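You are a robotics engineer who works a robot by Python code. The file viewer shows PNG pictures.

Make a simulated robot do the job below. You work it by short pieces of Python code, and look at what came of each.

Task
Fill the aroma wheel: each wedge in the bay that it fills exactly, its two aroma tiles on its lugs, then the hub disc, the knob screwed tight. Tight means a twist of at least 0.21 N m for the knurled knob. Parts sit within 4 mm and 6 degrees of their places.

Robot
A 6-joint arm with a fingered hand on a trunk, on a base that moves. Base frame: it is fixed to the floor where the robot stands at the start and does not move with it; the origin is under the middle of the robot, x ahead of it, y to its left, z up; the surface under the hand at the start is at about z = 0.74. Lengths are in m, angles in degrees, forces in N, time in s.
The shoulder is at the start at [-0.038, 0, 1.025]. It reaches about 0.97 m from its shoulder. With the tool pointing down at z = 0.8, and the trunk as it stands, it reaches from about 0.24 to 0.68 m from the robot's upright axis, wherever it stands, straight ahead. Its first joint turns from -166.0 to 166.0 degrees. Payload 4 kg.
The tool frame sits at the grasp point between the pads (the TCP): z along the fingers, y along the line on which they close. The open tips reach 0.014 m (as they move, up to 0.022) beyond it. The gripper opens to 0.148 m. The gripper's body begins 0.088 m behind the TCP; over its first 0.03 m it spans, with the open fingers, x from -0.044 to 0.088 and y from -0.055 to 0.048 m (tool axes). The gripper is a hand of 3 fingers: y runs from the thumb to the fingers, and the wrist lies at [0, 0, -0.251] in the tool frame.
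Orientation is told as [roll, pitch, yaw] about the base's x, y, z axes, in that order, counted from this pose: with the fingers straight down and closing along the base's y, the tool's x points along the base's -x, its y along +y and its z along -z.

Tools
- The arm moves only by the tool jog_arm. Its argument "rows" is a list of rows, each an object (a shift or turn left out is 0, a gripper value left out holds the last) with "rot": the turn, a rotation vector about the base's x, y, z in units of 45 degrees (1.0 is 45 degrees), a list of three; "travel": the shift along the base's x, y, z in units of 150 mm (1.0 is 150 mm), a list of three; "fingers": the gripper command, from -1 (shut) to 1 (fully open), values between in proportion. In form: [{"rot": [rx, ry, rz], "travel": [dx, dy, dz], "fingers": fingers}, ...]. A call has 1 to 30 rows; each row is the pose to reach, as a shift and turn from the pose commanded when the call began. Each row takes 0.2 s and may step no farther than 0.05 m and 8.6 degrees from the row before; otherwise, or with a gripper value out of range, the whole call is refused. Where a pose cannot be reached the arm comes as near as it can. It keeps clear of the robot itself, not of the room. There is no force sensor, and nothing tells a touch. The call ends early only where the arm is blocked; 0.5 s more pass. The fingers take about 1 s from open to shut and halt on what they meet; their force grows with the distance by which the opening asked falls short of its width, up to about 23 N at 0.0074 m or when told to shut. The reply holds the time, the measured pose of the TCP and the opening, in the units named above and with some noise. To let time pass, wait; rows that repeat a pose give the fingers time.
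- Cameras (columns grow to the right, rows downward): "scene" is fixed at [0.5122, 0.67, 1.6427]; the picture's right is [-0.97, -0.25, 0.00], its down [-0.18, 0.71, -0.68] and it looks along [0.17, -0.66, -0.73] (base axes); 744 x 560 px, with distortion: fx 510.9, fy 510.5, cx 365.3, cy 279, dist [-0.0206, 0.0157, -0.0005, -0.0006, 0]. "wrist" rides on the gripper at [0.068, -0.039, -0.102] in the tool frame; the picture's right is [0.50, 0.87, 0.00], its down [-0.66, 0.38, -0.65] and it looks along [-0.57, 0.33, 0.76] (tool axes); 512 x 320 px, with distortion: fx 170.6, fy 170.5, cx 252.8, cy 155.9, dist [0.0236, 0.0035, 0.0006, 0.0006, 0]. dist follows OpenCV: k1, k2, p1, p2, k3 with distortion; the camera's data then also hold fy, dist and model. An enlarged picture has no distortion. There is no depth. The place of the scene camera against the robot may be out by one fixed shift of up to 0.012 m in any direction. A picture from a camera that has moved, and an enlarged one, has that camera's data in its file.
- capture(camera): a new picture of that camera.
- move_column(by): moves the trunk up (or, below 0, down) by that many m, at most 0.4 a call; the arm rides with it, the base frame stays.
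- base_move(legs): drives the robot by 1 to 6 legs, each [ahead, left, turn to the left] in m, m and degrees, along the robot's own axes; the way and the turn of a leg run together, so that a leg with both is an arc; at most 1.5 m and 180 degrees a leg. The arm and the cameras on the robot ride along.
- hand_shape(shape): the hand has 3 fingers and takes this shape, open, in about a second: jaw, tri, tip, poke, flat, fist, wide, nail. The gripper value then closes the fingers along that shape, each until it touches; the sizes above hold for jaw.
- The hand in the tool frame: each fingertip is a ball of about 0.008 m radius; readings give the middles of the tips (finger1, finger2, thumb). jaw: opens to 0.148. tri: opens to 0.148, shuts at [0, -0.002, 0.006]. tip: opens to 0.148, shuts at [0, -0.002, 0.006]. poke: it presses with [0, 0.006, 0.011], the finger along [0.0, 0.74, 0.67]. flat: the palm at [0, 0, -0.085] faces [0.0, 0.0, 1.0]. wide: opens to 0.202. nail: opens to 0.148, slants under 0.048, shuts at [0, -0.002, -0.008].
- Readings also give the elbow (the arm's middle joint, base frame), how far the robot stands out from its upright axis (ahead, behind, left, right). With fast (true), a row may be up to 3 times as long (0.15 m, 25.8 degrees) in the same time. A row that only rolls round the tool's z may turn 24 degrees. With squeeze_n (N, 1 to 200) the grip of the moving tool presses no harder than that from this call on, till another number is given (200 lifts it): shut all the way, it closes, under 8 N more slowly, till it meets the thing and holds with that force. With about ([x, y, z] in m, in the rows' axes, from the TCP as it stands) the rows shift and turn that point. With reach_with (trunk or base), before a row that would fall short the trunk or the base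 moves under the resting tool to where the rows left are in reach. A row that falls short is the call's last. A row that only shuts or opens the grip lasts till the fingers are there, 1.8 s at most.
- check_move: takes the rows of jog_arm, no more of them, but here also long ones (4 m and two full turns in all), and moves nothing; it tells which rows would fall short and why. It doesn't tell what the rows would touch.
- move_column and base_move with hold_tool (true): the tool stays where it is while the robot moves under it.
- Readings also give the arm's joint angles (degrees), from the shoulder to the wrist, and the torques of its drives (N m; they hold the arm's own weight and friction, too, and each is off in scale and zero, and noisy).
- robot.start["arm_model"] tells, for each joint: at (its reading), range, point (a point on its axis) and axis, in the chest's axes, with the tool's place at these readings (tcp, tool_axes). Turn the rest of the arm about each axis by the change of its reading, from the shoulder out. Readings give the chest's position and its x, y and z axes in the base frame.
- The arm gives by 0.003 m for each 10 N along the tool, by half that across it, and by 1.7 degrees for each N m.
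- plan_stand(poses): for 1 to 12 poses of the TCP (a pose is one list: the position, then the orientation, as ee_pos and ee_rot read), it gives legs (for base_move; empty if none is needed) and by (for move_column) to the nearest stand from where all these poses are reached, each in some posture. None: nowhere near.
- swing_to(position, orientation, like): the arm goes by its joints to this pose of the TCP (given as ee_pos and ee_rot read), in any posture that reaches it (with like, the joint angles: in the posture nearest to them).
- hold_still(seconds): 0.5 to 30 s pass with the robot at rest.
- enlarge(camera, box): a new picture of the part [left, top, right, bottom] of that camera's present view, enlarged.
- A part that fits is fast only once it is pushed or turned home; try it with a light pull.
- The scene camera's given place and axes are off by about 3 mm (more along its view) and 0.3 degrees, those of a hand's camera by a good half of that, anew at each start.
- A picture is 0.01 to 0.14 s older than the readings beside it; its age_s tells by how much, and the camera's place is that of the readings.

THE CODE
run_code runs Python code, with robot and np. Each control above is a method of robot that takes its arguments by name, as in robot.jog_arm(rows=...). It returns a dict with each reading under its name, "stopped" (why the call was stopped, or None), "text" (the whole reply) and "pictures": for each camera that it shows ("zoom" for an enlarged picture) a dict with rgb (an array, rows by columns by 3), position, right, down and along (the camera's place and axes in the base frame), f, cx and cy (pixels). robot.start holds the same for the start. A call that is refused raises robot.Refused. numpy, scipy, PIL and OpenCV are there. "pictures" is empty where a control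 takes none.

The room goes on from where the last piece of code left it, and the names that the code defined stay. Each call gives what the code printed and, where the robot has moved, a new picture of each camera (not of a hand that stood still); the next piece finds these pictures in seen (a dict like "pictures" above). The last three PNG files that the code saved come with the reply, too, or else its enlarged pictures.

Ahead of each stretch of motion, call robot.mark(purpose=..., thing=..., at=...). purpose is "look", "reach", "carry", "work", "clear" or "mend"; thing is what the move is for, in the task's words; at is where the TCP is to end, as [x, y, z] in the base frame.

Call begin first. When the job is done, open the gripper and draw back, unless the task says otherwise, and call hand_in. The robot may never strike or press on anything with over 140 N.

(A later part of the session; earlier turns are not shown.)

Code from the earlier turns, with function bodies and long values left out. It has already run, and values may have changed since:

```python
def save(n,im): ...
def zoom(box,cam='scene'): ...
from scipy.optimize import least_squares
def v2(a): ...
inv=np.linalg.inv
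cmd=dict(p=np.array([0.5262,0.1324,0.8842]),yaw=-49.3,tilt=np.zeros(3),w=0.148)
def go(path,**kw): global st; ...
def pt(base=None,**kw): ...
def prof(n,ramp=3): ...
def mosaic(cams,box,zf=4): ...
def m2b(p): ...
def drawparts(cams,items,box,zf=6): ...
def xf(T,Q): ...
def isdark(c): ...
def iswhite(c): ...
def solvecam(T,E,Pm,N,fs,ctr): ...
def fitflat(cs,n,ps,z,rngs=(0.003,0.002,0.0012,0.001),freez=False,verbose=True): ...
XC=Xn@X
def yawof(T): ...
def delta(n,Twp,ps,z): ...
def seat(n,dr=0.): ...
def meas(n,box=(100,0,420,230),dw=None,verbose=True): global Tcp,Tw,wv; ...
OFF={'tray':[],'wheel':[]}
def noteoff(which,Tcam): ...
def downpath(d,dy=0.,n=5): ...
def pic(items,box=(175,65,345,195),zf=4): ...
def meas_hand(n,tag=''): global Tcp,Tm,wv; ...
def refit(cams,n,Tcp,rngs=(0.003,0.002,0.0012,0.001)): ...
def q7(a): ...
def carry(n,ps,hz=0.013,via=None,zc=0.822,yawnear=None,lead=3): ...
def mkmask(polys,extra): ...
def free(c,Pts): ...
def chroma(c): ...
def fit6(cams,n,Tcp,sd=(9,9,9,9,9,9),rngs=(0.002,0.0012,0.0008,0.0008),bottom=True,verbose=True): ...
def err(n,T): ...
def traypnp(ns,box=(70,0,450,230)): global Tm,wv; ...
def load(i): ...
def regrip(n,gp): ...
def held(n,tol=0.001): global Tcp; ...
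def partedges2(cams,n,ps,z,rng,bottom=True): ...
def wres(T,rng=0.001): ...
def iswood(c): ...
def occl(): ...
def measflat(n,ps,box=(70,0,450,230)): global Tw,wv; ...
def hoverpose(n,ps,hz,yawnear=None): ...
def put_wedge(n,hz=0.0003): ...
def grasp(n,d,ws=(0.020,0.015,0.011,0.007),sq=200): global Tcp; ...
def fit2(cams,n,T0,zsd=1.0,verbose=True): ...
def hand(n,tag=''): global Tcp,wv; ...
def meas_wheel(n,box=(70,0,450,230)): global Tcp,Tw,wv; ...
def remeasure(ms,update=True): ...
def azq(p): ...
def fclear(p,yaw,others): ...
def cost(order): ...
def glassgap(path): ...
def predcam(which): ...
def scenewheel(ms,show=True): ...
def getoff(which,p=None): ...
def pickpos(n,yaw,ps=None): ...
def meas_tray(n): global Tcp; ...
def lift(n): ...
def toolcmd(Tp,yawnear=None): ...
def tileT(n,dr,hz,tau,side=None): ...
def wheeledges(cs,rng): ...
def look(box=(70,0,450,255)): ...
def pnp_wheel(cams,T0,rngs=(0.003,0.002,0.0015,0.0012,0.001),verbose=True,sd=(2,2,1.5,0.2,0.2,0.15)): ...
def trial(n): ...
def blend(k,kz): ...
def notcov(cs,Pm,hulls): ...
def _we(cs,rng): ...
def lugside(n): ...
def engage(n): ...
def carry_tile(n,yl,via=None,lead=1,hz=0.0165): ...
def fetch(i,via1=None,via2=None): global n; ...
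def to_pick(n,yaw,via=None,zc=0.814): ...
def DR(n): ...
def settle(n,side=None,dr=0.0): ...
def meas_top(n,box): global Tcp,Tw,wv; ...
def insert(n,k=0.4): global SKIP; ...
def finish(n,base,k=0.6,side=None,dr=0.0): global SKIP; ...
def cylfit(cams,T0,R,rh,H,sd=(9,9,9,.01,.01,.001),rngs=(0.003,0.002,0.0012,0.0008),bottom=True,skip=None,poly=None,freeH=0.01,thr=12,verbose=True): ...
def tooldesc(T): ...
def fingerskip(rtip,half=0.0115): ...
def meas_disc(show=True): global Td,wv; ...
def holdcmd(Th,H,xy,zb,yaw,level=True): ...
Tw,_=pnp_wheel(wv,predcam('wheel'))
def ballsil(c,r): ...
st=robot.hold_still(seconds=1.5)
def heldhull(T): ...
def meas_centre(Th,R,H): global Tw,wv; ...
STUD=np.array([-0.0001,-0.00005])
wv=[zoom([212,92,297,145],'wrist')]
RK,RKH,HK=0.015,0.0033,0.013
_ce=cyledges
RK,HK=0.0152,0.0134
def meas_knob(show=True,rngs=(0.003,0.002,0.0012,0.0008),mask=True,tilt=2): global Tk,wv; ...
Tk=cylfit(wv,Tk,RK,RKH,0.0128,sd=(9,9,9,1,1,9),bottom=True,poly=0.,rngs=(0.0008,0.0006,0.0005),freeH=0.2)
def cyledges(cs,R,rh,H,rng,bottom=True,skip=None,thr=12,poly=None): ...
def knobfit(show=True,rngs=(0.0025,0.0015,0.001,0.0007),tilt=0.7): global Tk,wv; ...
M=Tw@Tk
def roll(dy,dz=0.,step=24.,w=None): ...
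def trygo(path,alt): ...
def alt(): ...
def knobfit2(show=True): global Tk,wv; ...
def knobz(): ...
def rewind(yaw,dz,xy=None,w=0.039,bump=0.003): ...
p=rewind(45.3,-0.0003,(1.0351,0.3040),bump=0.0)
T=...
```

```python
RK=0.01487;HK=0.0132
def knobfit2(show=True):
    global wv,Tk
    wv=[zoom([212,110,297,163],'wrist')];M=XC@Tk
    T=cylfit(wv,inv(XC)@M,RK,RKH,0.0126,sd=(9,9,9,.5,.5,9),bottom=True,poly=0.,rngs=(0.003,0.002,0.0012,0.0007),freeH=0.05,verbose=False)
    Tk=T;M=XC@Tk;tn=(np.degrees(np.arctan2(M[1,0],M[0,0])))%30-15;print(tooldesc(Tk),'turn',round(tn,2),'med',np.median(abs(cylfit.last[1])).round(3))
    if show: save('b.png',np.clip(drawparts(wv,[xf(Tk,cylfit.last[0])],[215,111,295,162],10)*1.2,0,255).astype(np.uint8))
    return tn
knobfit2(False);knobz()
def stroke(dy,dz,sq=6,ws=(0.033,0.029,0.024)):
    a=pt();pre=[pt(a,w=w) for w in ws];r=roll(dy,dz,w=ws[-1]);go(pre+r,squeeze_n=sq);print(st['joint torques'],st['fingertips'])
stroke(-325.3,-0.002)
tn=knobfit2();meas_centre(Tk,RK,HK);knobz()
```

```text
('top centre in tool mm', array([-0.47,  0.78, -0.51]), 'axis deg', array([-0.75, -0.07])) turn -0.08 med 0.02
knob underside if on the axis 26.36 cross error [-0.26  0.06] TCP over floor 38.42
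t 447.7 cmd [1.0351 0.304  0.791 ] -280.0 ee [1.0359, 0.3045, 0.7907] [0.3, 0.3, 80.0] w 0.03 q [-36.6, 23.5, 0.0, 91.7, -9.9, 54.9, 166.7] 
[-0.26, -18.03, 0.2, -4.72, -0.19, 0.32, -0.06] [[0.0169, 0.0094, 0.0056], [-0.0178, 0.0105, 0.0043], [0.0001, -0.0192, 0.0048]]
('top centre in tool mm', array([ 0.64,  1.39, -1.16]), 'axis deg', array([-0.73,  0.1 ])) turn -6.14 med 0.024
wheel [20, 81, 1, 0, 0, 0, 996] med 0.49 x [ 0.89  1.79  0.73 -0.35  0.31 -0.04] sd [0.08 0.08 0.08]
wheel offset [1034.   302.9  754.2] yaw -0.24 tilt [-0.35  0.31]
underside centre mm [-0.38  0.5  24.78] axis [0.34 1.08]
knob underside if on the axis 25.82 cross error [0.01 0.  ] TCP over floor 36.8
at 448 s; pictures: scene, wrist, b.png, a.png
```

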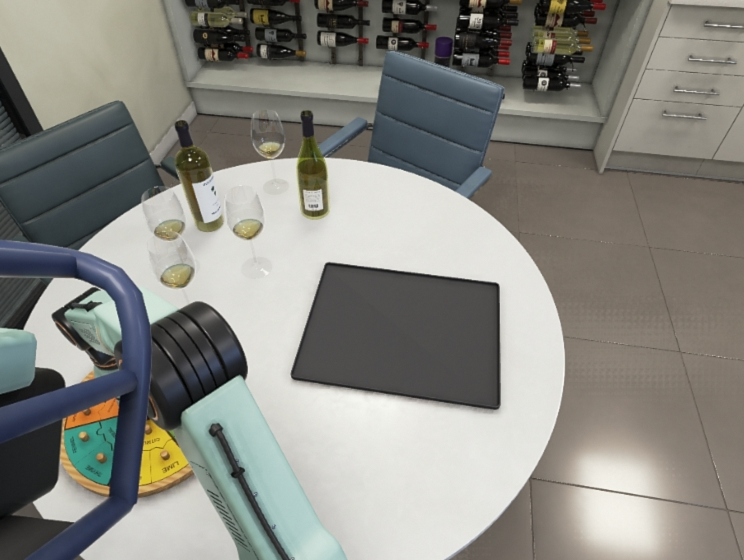

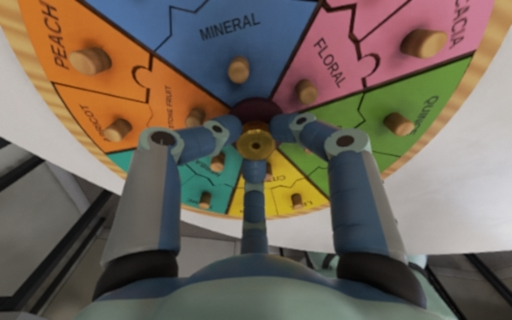

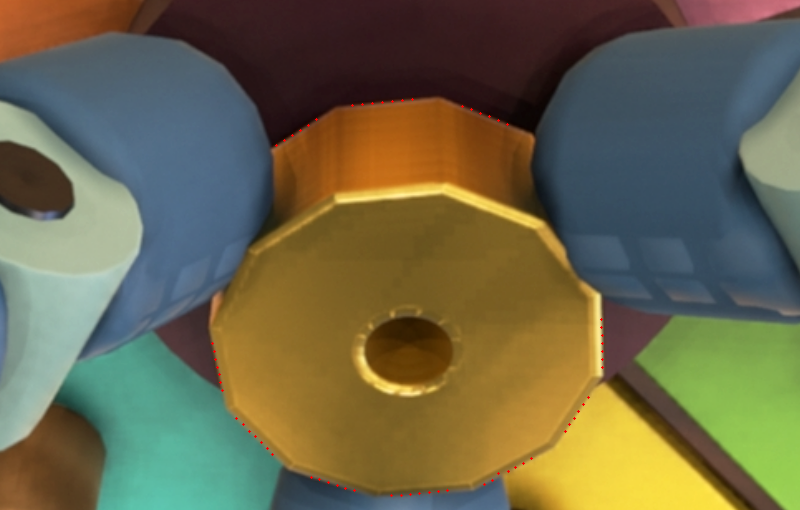

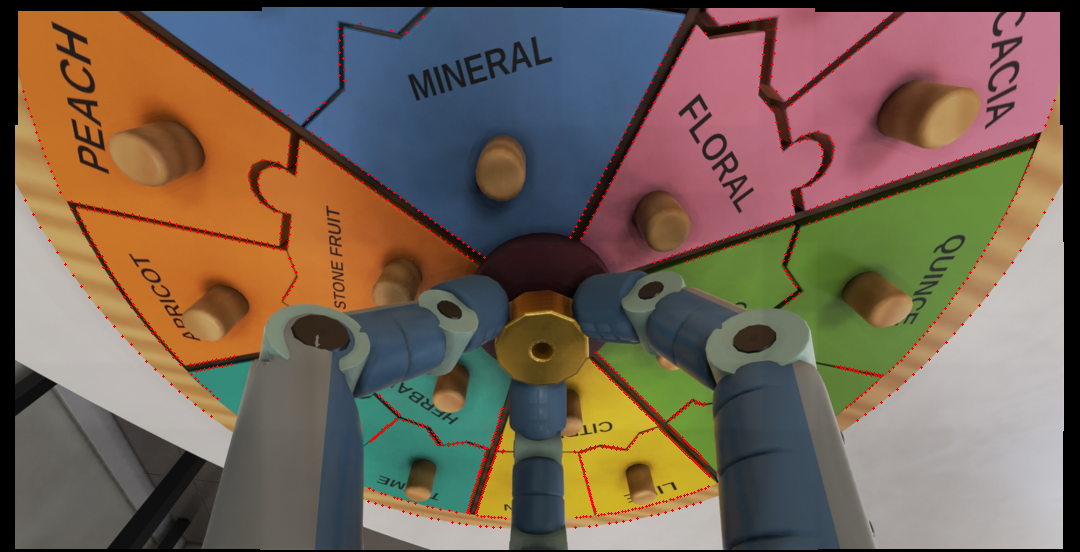

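```python
def ray(u,v): return XC[:3,:3]@np.array([(u-252.8)/170.6,(v-155.9)/170.6,1.])
C=XC[:3,3]
def knuckle(cap,mid):
    u1=np.r_[v2(np.radians(30)),0];t1=np.r_[v2(np.radians(-60)),0];u2_=np.r_[v2(np.radians(150)),0]
    def f(x):
        r,z,s=x;P=u1*r+t1*s+[0,0,z];d=ray(*cap);d/=np.linalg.norm(d);e=np.cross(P-C,d)
        Q=u2_*r+[0,0,z];q=inv(XC)[:3,:3]@(Q-C);return np.r_[e*1000,(155.9+170.6*q[1]/q[2]-mid)]
    return (least_squares(f,[0.045,-0.01,0.01]).x*1000).round(1)
print('distal knuckle r,z,half width (39 mm open)',knuckle((675/2.4+30,279/2.4),456/2.4))
print('gripping',knuckle((651/2.4+30,290/2.4),446/2.4))
z=zoom([70,375,150,435]);save('a.png',z['rgb'])
```

```text
distal knuckle r,z,half width (39 mm open) [44.7 -7.2  6.7]
gripping [38.3 -7.7  7.1]
at 448 s; pictures: a.png
```

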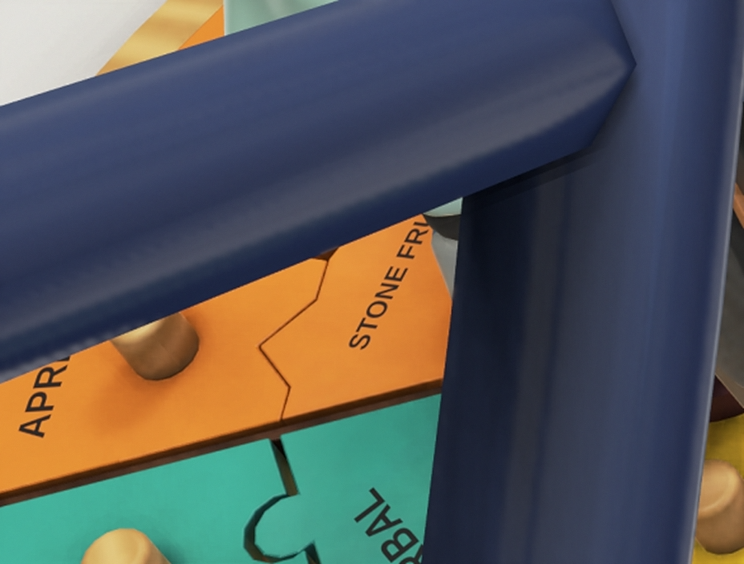

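```python
def rewind(yaw,dz,w=0.037,bump=0.0025):
    a=pt();r=roll(yaw-a['yaw'],dz,w=w)
    for q in r[:-1]: q['p'][2]+=bump
    r[-1]['p'][2]+=bump*0.5
    return [pt(a,w=w,p=a['p']+[0,0,bump*0.3])]+r,a['p'][2]+dz
def knobz():
    c=Tw[:3,3];d=Tw[:3,:3]@Tk[:3,3];s=((STUD-c[:2])@d[:2])/(d[:2]@d[:2]);P=c+s*d;z=(P[2]-HK)*1000
    print('>> knob underside',round(z,2),'cross error',((P[:2]-STUD)*1000).round(2),'TCP over floor',round((Tw@inv(XC))[2,3]*1000,2));return z
def cycle(y0=48.,y1=-280.,net=-0.00045,sq=6):
    p,z=rewind(y0,net+0.0009);go(p)
    a=pt();a['p'][2]=z;pre=[pt(a,w=w) for w in (0.032,0.028,0.024)];cm=dict(cmd);cmd['p']=a['p'];r=roll(y1-y0,-0.0009,w=0.024);cmd.update(cm)
    go(pre+r,squeeze_n=sq);print(st['joint torques'])
    tn=knobfit2();meas_centre(Tk,RK,HK);return knobz(),tn
ZK=[25.82]
for i in range(3):
    z,tn=cycle();ZK.append(z)
    if st['stopped'] or abs(OFF['wheel'][-1][3]+0.27)>1.0 or not -1.6<z-ZK[-2]<-0.3: break
print(ZK)
```

```text
t 451.9 cmd [1.0351 0.304  0.7927] 48.0 ee [1.0344, 0.3039, 0.7913] [0.1, 0.2, 48.1] w 0.0365 q [-36.4, 23.4, 0.0, 91.7, -9.6, 55.0, -161.8] 
t 456.4 cmd [1.0351 0.304  0.7905] -280.0 ee [1.0348, 0.3031, 0.7902] [0.4, -0.1, 79.8] w 0.03 q [-36.3, 23.6, 0.0, 91.6, -9.5, 54.9, 166.3] 
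[-1.01, -19.01, 0.71, -6.93, -0.39, -0.52, -0.06]
('top centre in tool mm', array([ 0.14,  0.61, -0.87]), 'axis deg', array([-0.77,  0.21])) turn -8.14 med 0.045
wheel [20, 85, 1, 0, 0, 0, 1024] med 0.49 x [ 0.05  1.51  0.6  -0.05  0.25 -0.02] sd [0.07 0.08 0.08]
wheel offset [1034.9  303.3  754.3] yaw -0.26 tilt [-0.05  0.25]
underside centre mm [-0.35  0.54 23.9 ] axis [0.18 0.85]
>> knob underside 24.92 cross error [-0.02 -0.01] TCP over floor 36.22
t 460.7 cmd [1.0351 0.304  0.7922] 48.0 ee [1.0352, 0.3041, 0.7924] [0.4, 0.2, 48.3] w 0.0369 q [-36.4, 23.5, 0.0, 91.6, -9.5, 55.2, -162.1] 
t 465.3 cmd [1.0351 0.304  0.7901] -280.0 ee [1.0345, 0.3041, 0.7888] [0.2, 0.1, 80.1] w 0.028 q [-36.3, 23.5, 0.0, 91.9, -9.6, 54.6, 166.1] 
[-1.76, -19.04, 0.57, -5.94, -0.08, 0.03, -0.05]
('top centre in tool mm', array([-0.35,  0.48, -0.37]), 'axis deg', array([-0.81,  0.3 ])) turn -9.47 med 0.044
wheel [20, 85, 1, 0, 0, 0, 1032] med 0.48 x [-0.13  0.96  0.71 -0.19  0.11  0.16] sd [0.07 0.08 0.08]
wheel offset [1035.1  303.8  754.2] yaw -0.44 tilt [-0.19  0.11]
underside centre mm [-0.3   0.44 23.06] axis [-0.05  1.04]
>> knob underside 24.03 cross error [-0.05 -0.02] TCP over floor 35.89
t 469.8 cmd [1.0351 0.304  0.7918] 48.0 ee [1.0349, 0.3029, 0.7899] [0.0, 0.3, 48.3] w 0.0357 q [-36.4, 23.4, 0.0, 91.9, -9.7, 54.6, -161.9] 
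t 474.4 cmd [1.0351 0.304  0.7896] -280.0 ee [1.0352, 0.3035, 0.788] [0.2, 0.1, 80.0] w 0.0271 q [-36.4, 23.6, 0.0, 91.9, -9.6, 54.5, 166.3] 
[-1.27, -20.27, 0.36, -5.9, -0.01, 0.09, -0.05]
('top centre in tool mm', array([ 0.68,  0.97, -0.83]), 'axis deg', array([-0.85,  0.4 ])) turn -13.13 med 0.056
wheel [20, 75, 1, 0, 0, 0, 1005] med 0.49 x [ 0.5   1.95 -0.26 -0.16  0.18  0.17] sd [0.07 0.08 0.08]
wheel offset [1034.5  302.8  755.2] yaw -0.45 tilt [-0.16  0.18]
underside centre mm [-0.3   0.49 22.09] axis [-0.08  1.07]
>> knob underside 23.13 cross error [-0.02 -0.01] TCP over floor 34.46
[25.82, np.float64(24.924272146844928), np.float64(24.031768919049348), np.float64(23.12831524950693)]
at 474 s; pictures: scene, wrist, b.png, a.png
```

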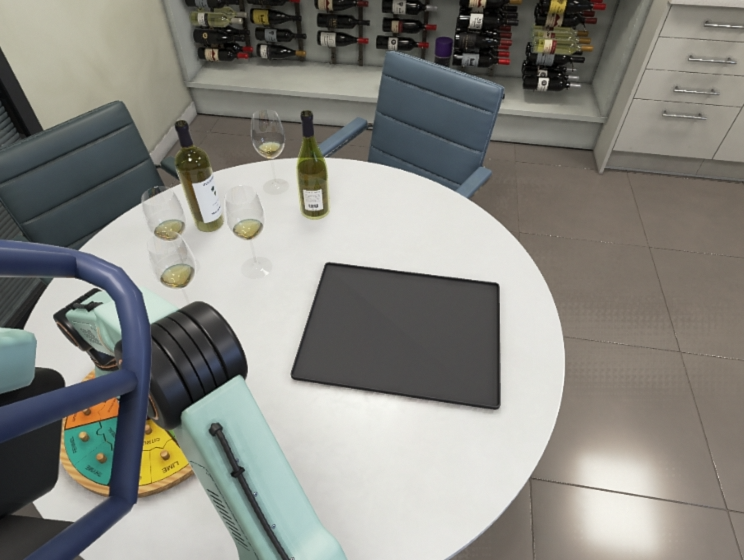

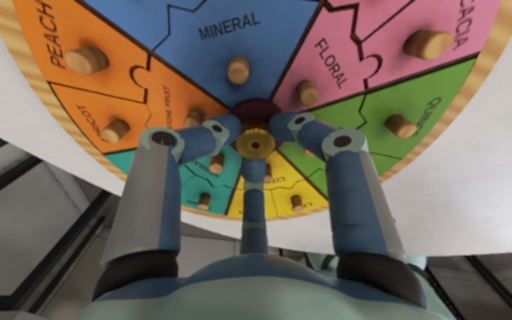

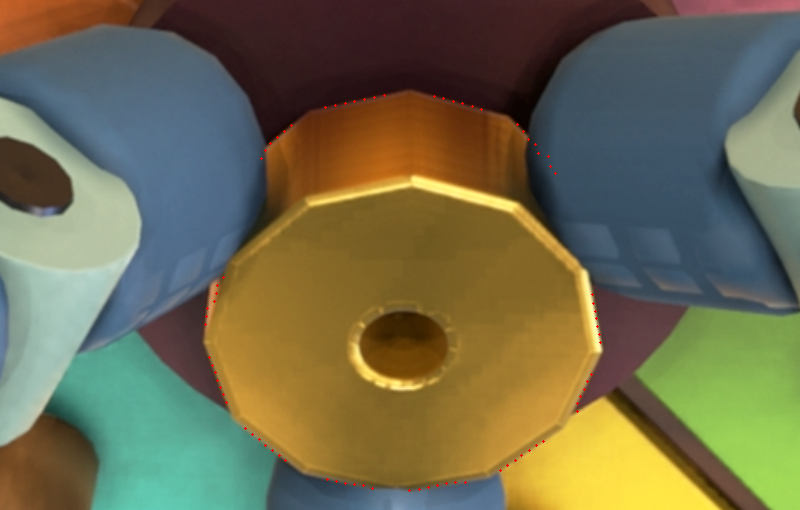

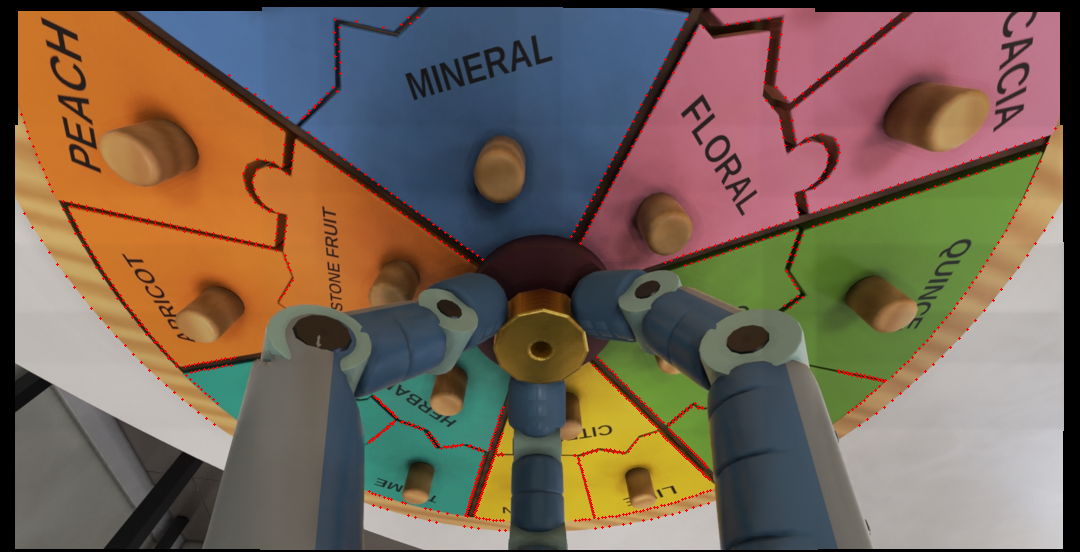

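```python
for i in range(3):
    z,tn=cycle(net=-0.0002);ZK.append(z)
    if st['stopped'] or abs(OFF['wheel'][-1][3]+0.27)>1.0 or not -1.2<z-ZK[-2]<-0.7: break
print(np.round(ZK,2))
```

```text
t 478.8 cmd [1.0351 0.304  0.7916] 48.0 ee [1.0342, 0.305, 0.7909] [0.2, -0.1, 48.2] w 0.0379 q [-36.3, 23.4, 0.0, 91.8, -9.3, 54.8, -162.3] 
t 483.6 cmd [1.0351 0.304  0.7894] -280.0 ee [1.0346, 0.3056, 0.7889] [0.1, 0.0, 80.3] w 0.0304 q [-36.4, 23.4, 0.0, 92.2, -9.5, 54.2, 166.0] 
[-1.86, -18.49, 0.29, -5.9, -0.05, -0.01, -0.04]
('top centre in tool mm', array([ 1.18,  0.52, -0.23]), 'axis deg', array([-0.93,  0.43])) turn 6.57 med 0.04
wheel [20, 80, 1, 0, 0, 0, 1003] med 0.48 x [ 0.22  2.48  0.29 -0.1  -0.06  0.29] sd [0.07 0.08 0.08]
wheel offset [1034.8  302.3  754.6] yaw -0.57 tilt [-0.1  -0.06]
underside centre mm [-0.23  0.43 21.85] axis [-0.34  1.09]
>> knob underside 22.82 cross error [-0.03 -0.01] TCP over floor 34.81
[25.82 24.92 24.03 23.13 22.82]
at 484 s; pictures: scene, wrist, b.png, a.png
```

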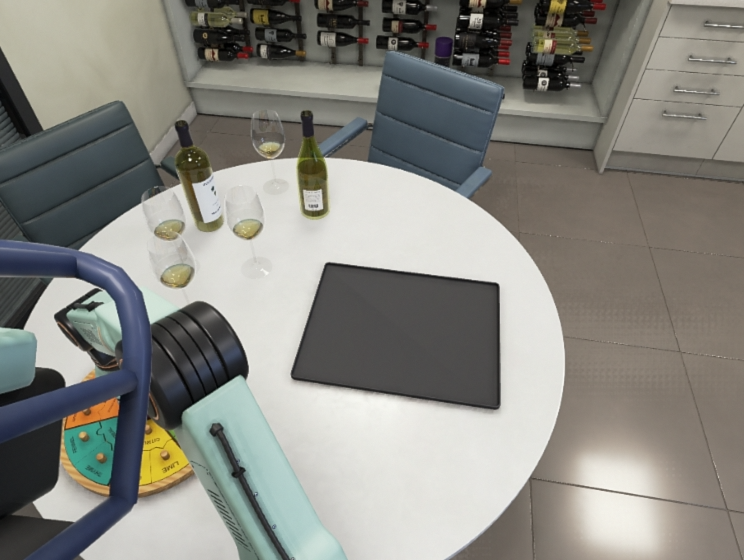

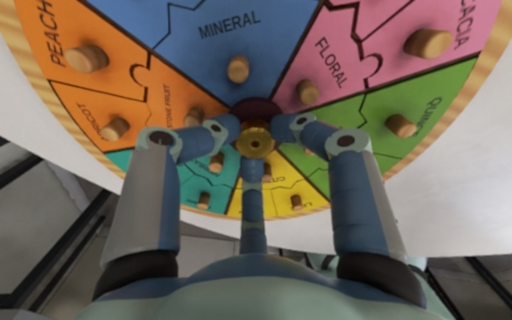

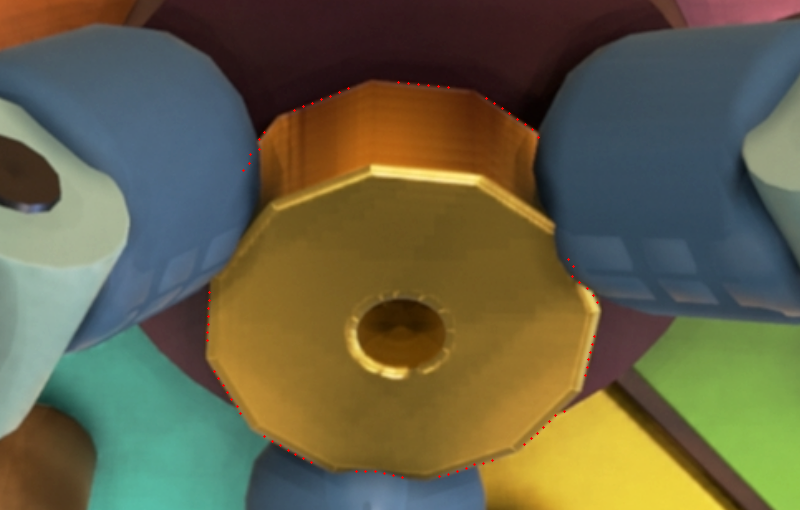

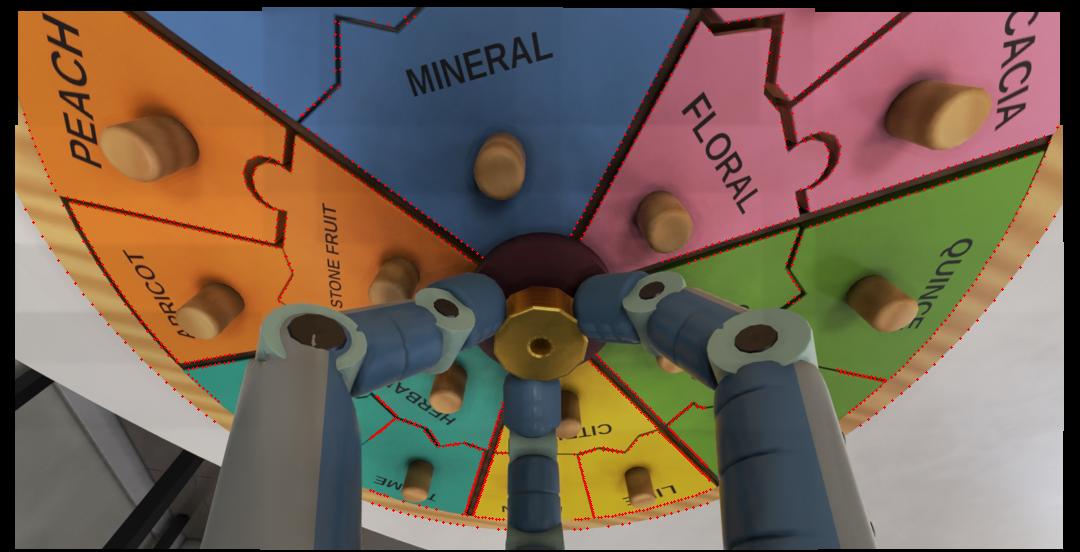

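```python
p,z=rewind(-166.6,0.0,w=0.038,bump=0.002);p[-1]['p'][2]=z;go(p);print(st['joint torques'],st['fingertips'])
tn=knobfit2();meas_centre(Tk,RK,HK);knobz()
wz=[zoom([212,100,297,153],'wrist')];save('c.png',np.clip(mosaic(wz,[215,101,295,152],10)[0].astype(float)**0.7*6,0,255).astype(np.uint8))
```

```text
t 486.3 cmd [1.0351 0.304  0.7894] -166.6 ee [1.0346, 0.3035, 0.7881] [0.3, 0.2, -166.5] w 0.0383 q [-36.3, 23.4, 0.0, 92.2, -9.6, 54.0, 52.9] 
[-1.69, -18.33, 0.39, -6.03, -0.06, -0.02, -0.13] [[0.023, 0.0147, 0.0067], [-0.0242, 0.0134, 0.006], [0.0001, -0.027, 0.0062]]
('top centre in tool mm', array([-0.21, -0.66,  1.52]), 'axis deg', array([-1. ,  0.5])) turn -0.9 med 0.06
wheel [3, 71, 0, 0, 0, 0, 981] med 0.46 x [-1.01 -0.37  0.69 -0.14 -0.34  0.1 ] sd [0.08 0.08 0.08]
wheel offset [1036.1  305.1  754.2] yaw -0.38 tilt [-0.14 -0.34]
underside centre mm [-0.98 -0.36 20.49] axis [-1.2  -0.58]
>> knob underside 22.15 cross error [-0.36  0.37] TCP over floor 35.22
at 486 s; pictures: scene, wrist, b.png, a.png, c.png
```

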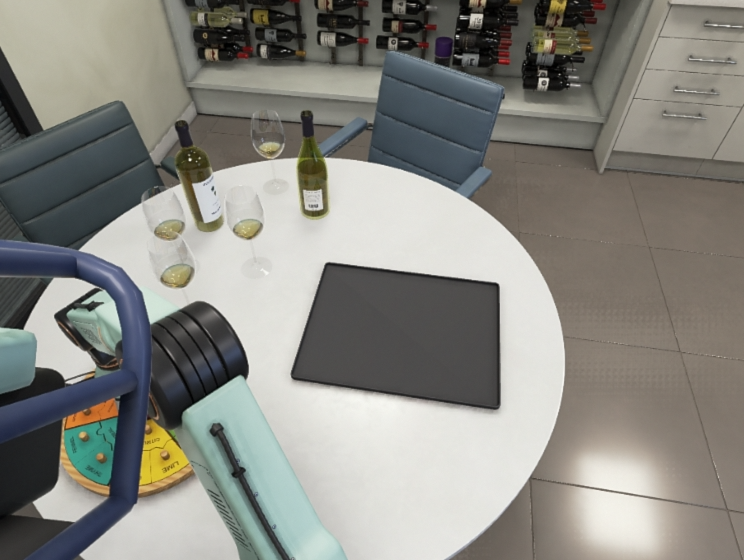

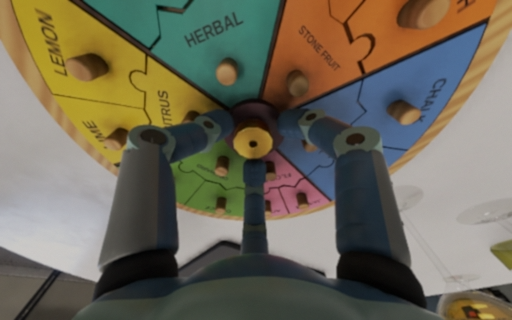

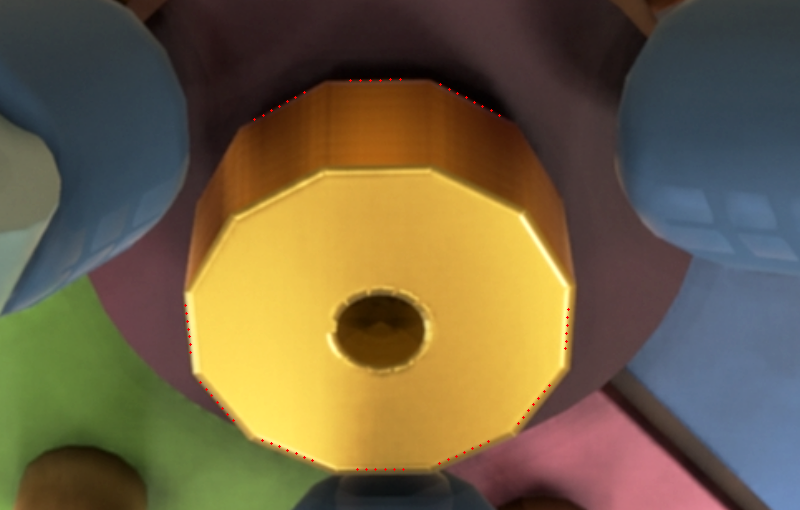

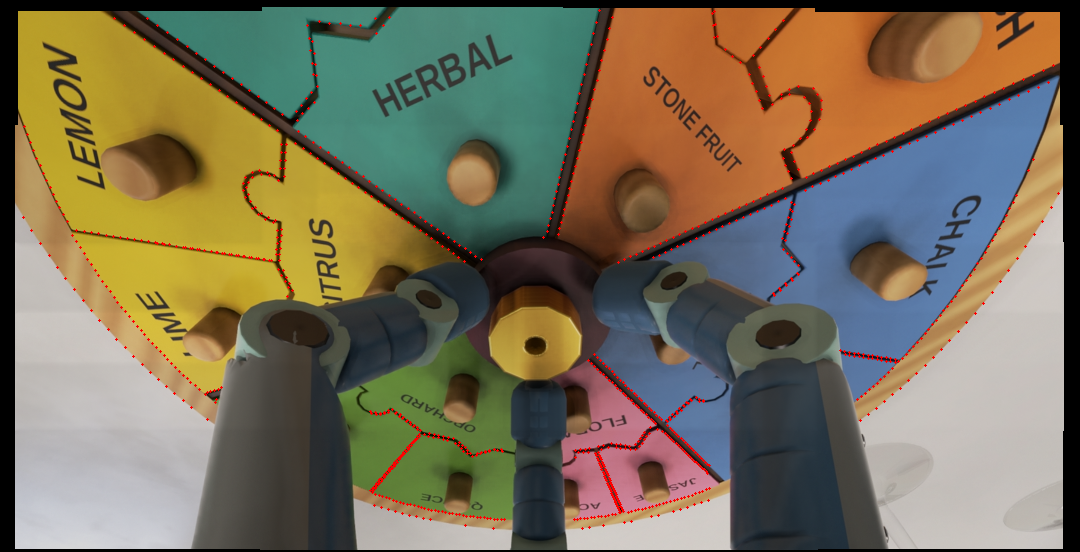

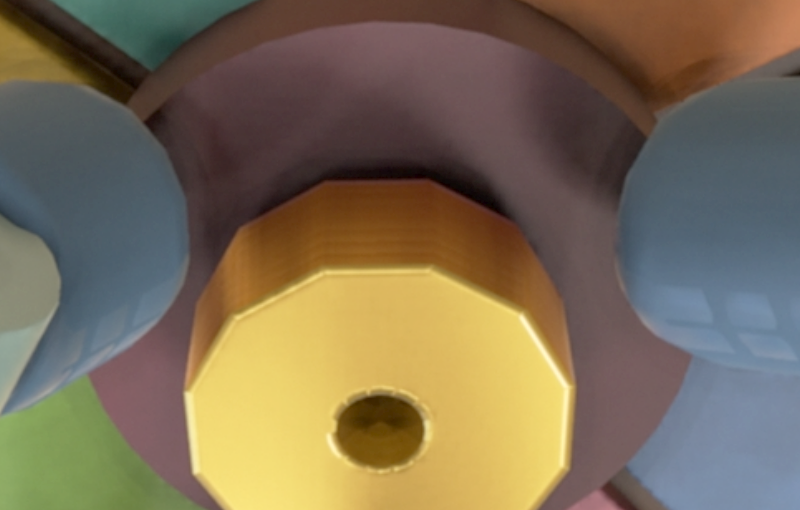

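```python
def kang():
    M=Tw@Tk;return np.degrees(np.arctan2(M[1,0],M[0,0]))
k0=kang();print('knob angle',k0%30)
a=pt();a['p'][:2]+=[0.0003,0.0002]
go([pt(a,w=w) for w in (0.033,0.029,0.025,0.021)]+[pt(a,w=0.021,yaw=a['yaw']-d) for d in (1.5,5,8.5,10)],squeeze_n=200);print(st['joint torques'],st['fingertips'])
tn=knobfit2();meas_centre(Tk,RK,HK);knobz();print('knob turned',(kang()-k0+25)%30-25)
r=robot.capture(camera='wrist');print(r.keys())
```

```text
knob angle 29.68658379060234
t 488.6 cmd [1.0354 0.3042 0.7894] -176.6 ee [1.0339, 0.3037, 0.787] [0.2, 0.2, -176.2] w 0.0306 q [-36.3, 23.4, 0.0, 92.4, -9.6, 53.9, 62.5] 
[-2.6, -20.48, 0.43, -6.63, 0.4, -0.07, 0.0] [[0.0185, 0.0079, 0.0037], [-0.0136, 0.0113, 0.0027], [-0.0002, -0.0204, 0.0043]]
('top centre in tool mm', array([ 1.23, -0.41, -1.06]), 'axis deg', array([-0.95,  0.5 ])) turn -9.77 med 0.031
wheel [2, 76, 0, 0, 0, 0, 965] med 0.53 x [-2.31 -0.24 -0.48 -0.02 -0.28  0.39] sd [0.08 0.09 0.09]
wheel offset [1037.4  305.   755.4] yaw -0.67 tilt [-0.02 -0.28]
underside centre mm [-0.42 -0.16 21.91] axis [-1.2  -0.54]
>> knob underside 22.88 cross error [-0.09  0.13] TCP over floor 34.04
knob turned -0.8465098907787052
dict_keys(['stopped', 'text', 'taken', 'pictures'])
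at 489 s; pictures: scene, wrist, b.png, a.png
```

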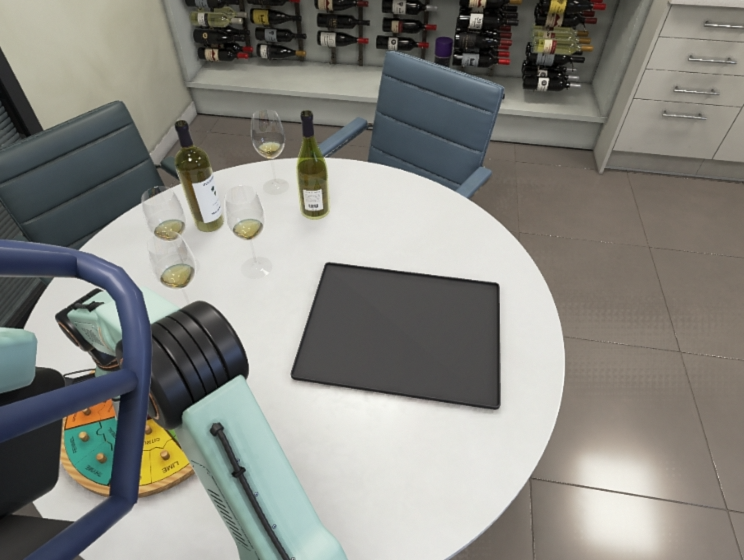

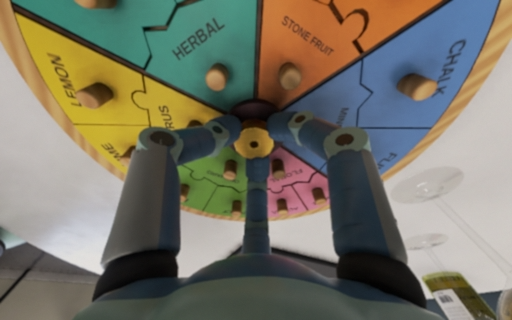

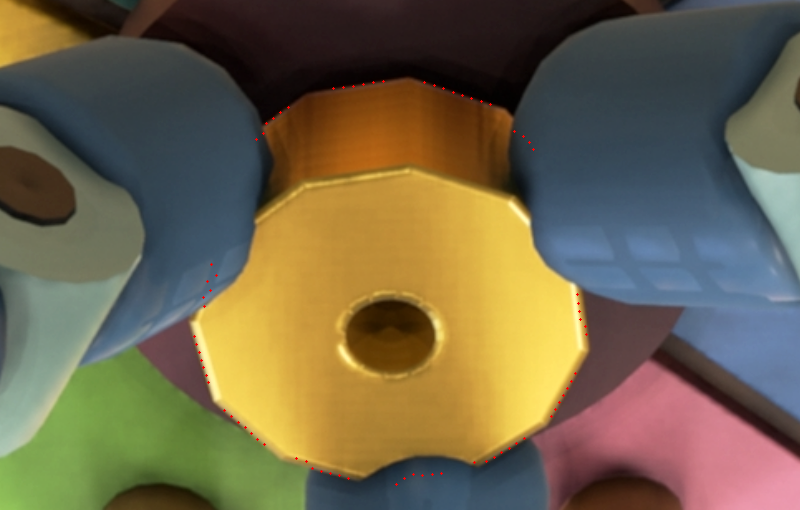

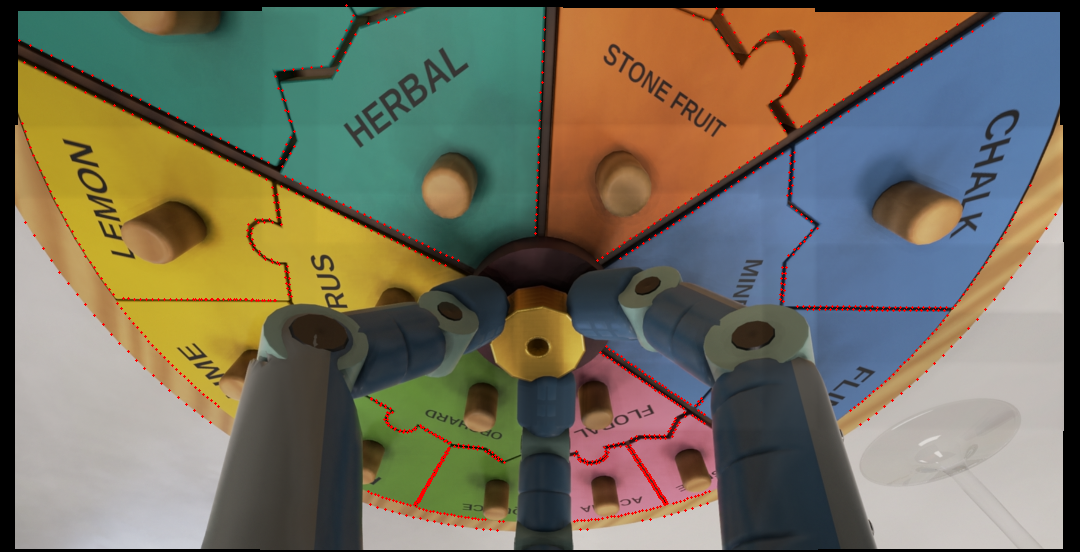

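```python
def twist(d,dz=0.):
    a=pt();N=max(3,int(np.ceil(d/4)));go([pt(a,yaw=a['yaw']-d*s,p=a['p']+[0,0,dz*s]) for s in prof(N,2)]);print('torques',st['joint torques'],st['fingertips'])
    tn=knobfit2();meas_centre(Tk,RK,HK);knobz();print('knob turned',round((kang()-k0+25)%30-25,2))
twist(12)
```

```text
t 489.5 cmd [1.0354 0.3042 0.7894] -188.6 ee [1.0341, 0.3037, 0.7872] [0.0, 0.0, 171.9] w 0.0306 q [-36.3, 23.5, 0.0, 92.2, -9.5, 54.2, 74.2] 
torques [-3.39, -22.39, 0.39, -8.34, 0.4, -0.55, 0.05] [[0.0173, 0.0081, 0.0044], [-0.0153, 0.0112, 0.0041], [-0.0002, -0.0204, 0.0043]]
('top centre in tool mm', array([ 0.27, -0.18,  0.35]), 'axis deg', array([-0.75,  0.7 ])) turn -8.84 med 0.088
wheel [4, 64, 0, 0, 0, 0, 955] med 0.45 x [-2.12  0.03 -0.25  0.06 -0.2   0.5 ] sd [0.09 0.09 0.09]
wheel offset [1037.2  304.8  755.1] yaw -0.78 tilt [ 0.07 -0.2 ]
underside centre mm [-1.14 -0.24 20.73] axis [-1.03 -0.66]
>> knob underside 22.61 cross error [-0.06  0.15] TCP over floor 34.28
knob turned -13.67
at 490 s; pictures: scene, wrist, b.png, a.png
```

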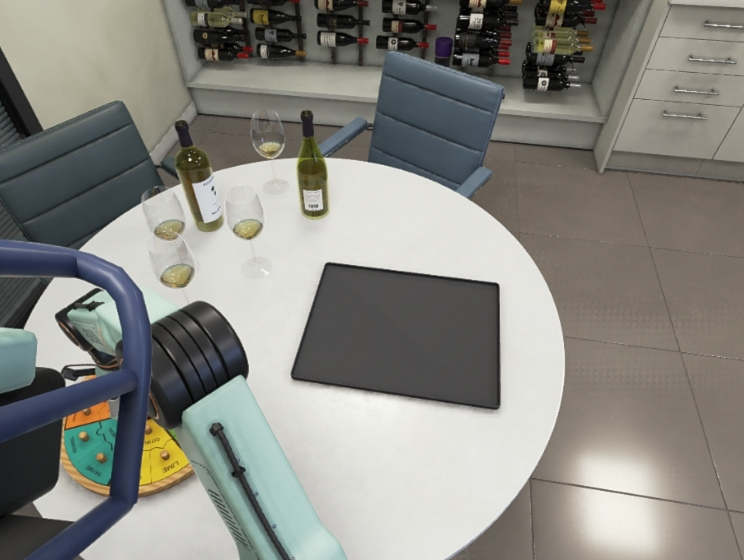

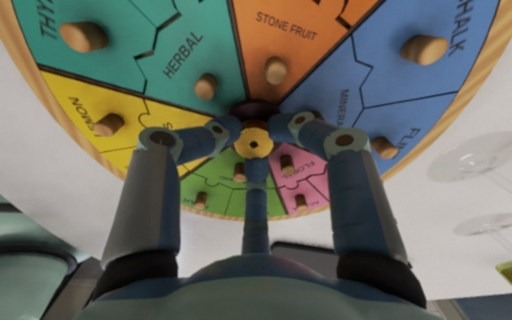

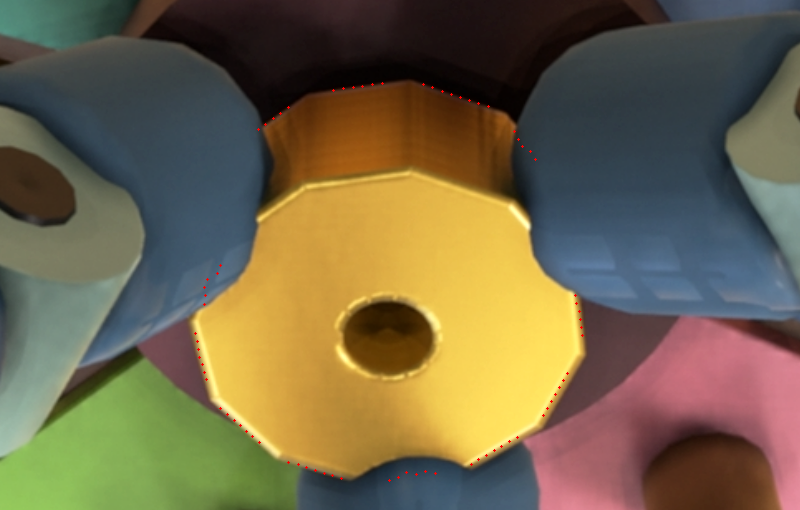

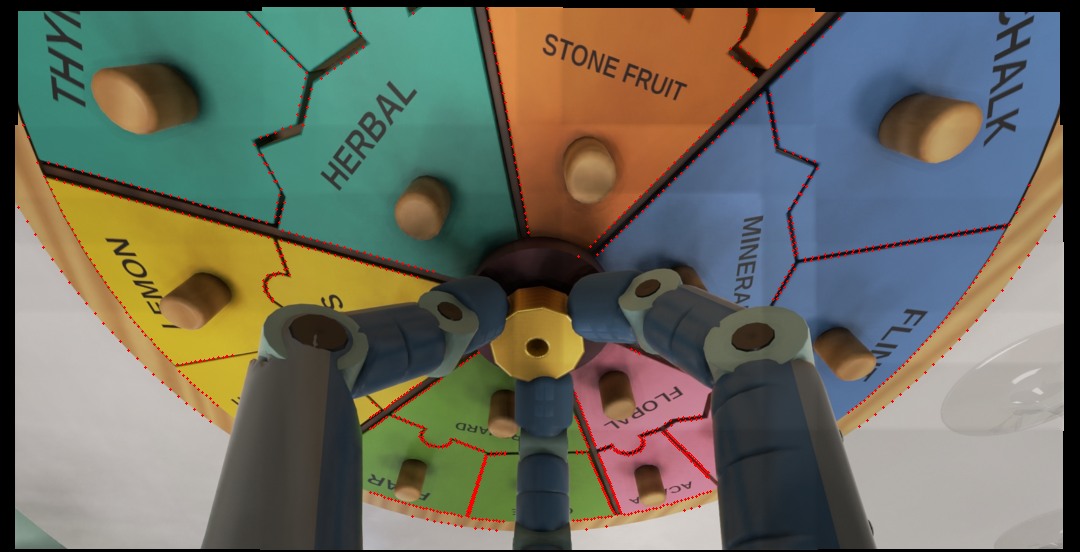

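```python
twist(15,-0.002)
```

```text
t 490.8 cmd [1.0354 0.3042 0.7874] -203.6 ee [1.034, 0.3036, 0.7866] [-0.1, 0.0, 156.8] w 0.0307 q [-36.2, 23.6, 0.0, 92.2, -9.5, 54.0, 89.3] 
torques [-3.04, -18.18, 0.24, -6.63, 0.54, -0.68, 0.13] [[0.0171, 0.0092, 0.0045], [-0.0147, 0.0098, 0.0041], [-0.0002, -0.0204, 0.0043]]
('top centre in tool mm', array([ 0.26, -0.03, -0.46]), 'axis deg', array([-0.62,  0.72])) turn -9.06 med 0.173
wheel [5, 60, 0, 0, 0, 0, 969] med 0.42 x [-2.04  0.22  1.12  0.   -0.27  0.51] sd [0.09 0.07 0.09]
wheel offset [1037.1  304.6  753.8] yaw -0.79 tilt [ 0.   -0.27]
underside centre mm [-1.09 -0.3  20.91] axis [-1.12 -0.42]
>> knob underside 22.74 cross error [ 0.03 -0.22] TCP over floor 33.64
knob turned 1.57
at 491 s; pictures: scene, wrist, b.png, a.png
```

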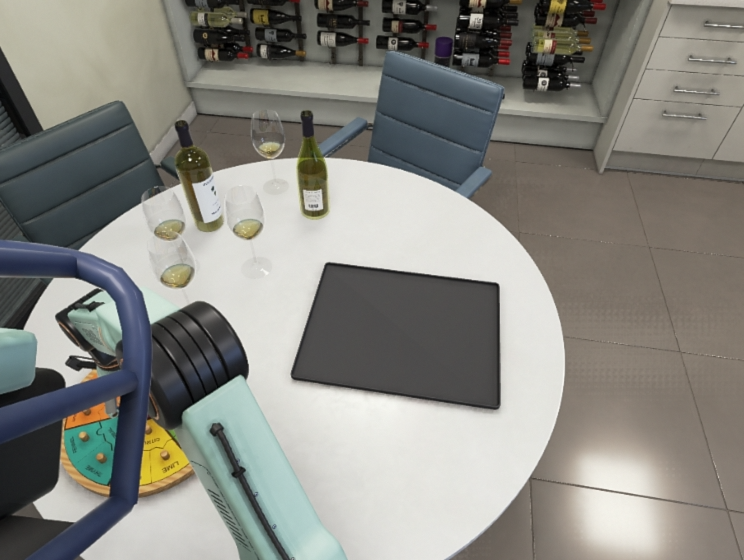

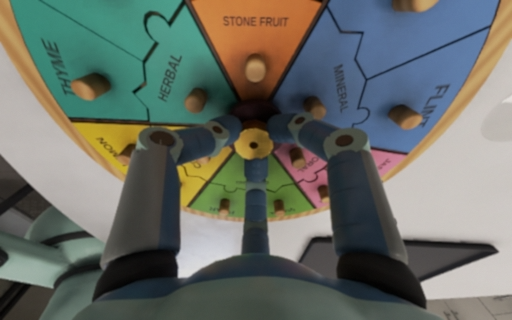

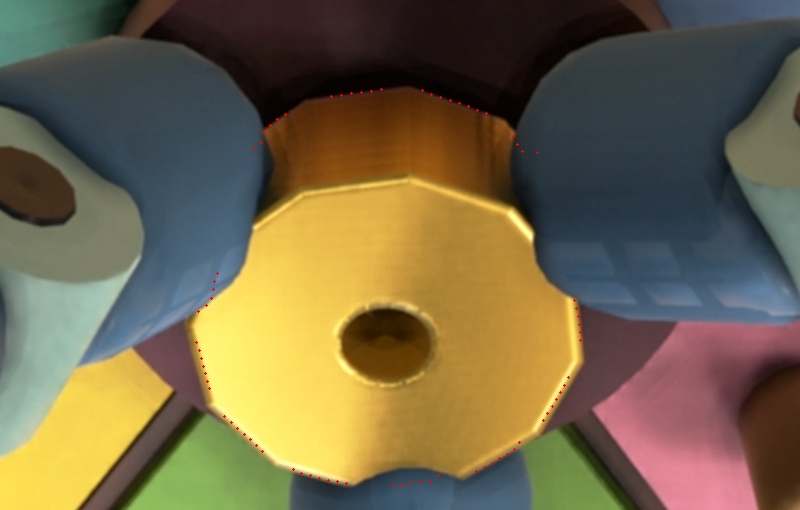

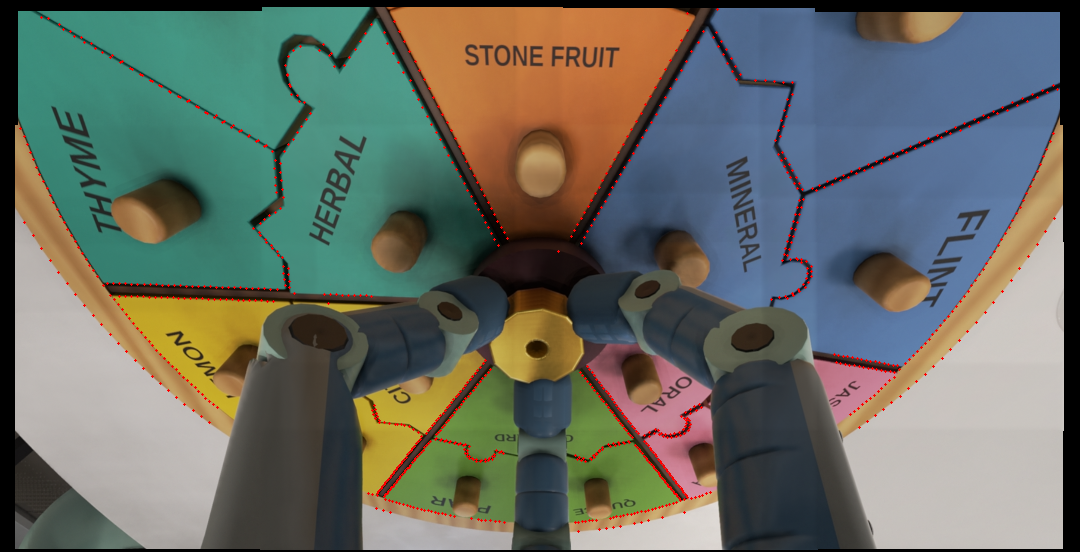

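```python
twist(22)
```

```text
t 492.2 cmd [1.0354 0.3042 0.7874] -225.6 ee [1.0336, 0.3039, 0.7868] [0.3, 0.1, 134.8] w 0.0304 q [-36.4, 23.5, 0.0, 92.3, -9.8, 53.9, 111.5] 
torques [-3.01, -19.23, 0.45, -7.02, 0.67, -0.83, 0.3] [[0.0164, 0.0088, 0.0045], [-0.0147, 0.0098, 0.0041], [-0.0002, -0.0204, 0.0043]]
('top centre in tool mm', array([ 0.71, -0.39, -1.12]), 'axis deg', array([-0.64,  0.83])) turn -9.98 med 0.037
wheel [5, 69, 0, 1, 0, 0, 934] med 0.5 x [-1.99  0.84  1.25 -0.22 -0.13  0.57] sd [0.09 0.09 0.09]
wheel offset [1037.   303.9  753.7] yaw -0.85 tilt [-0.22 -0.14]
underside centre mm [-0.48  0.11 21.69] axis [-1.18  0.08]
>> knob underside 22.68 cross error [-0.02 -0.06] TCP over floor 33.77
knob turned -19.45
at 492 s; pictures: scene, wrist, b.png, a.png
```

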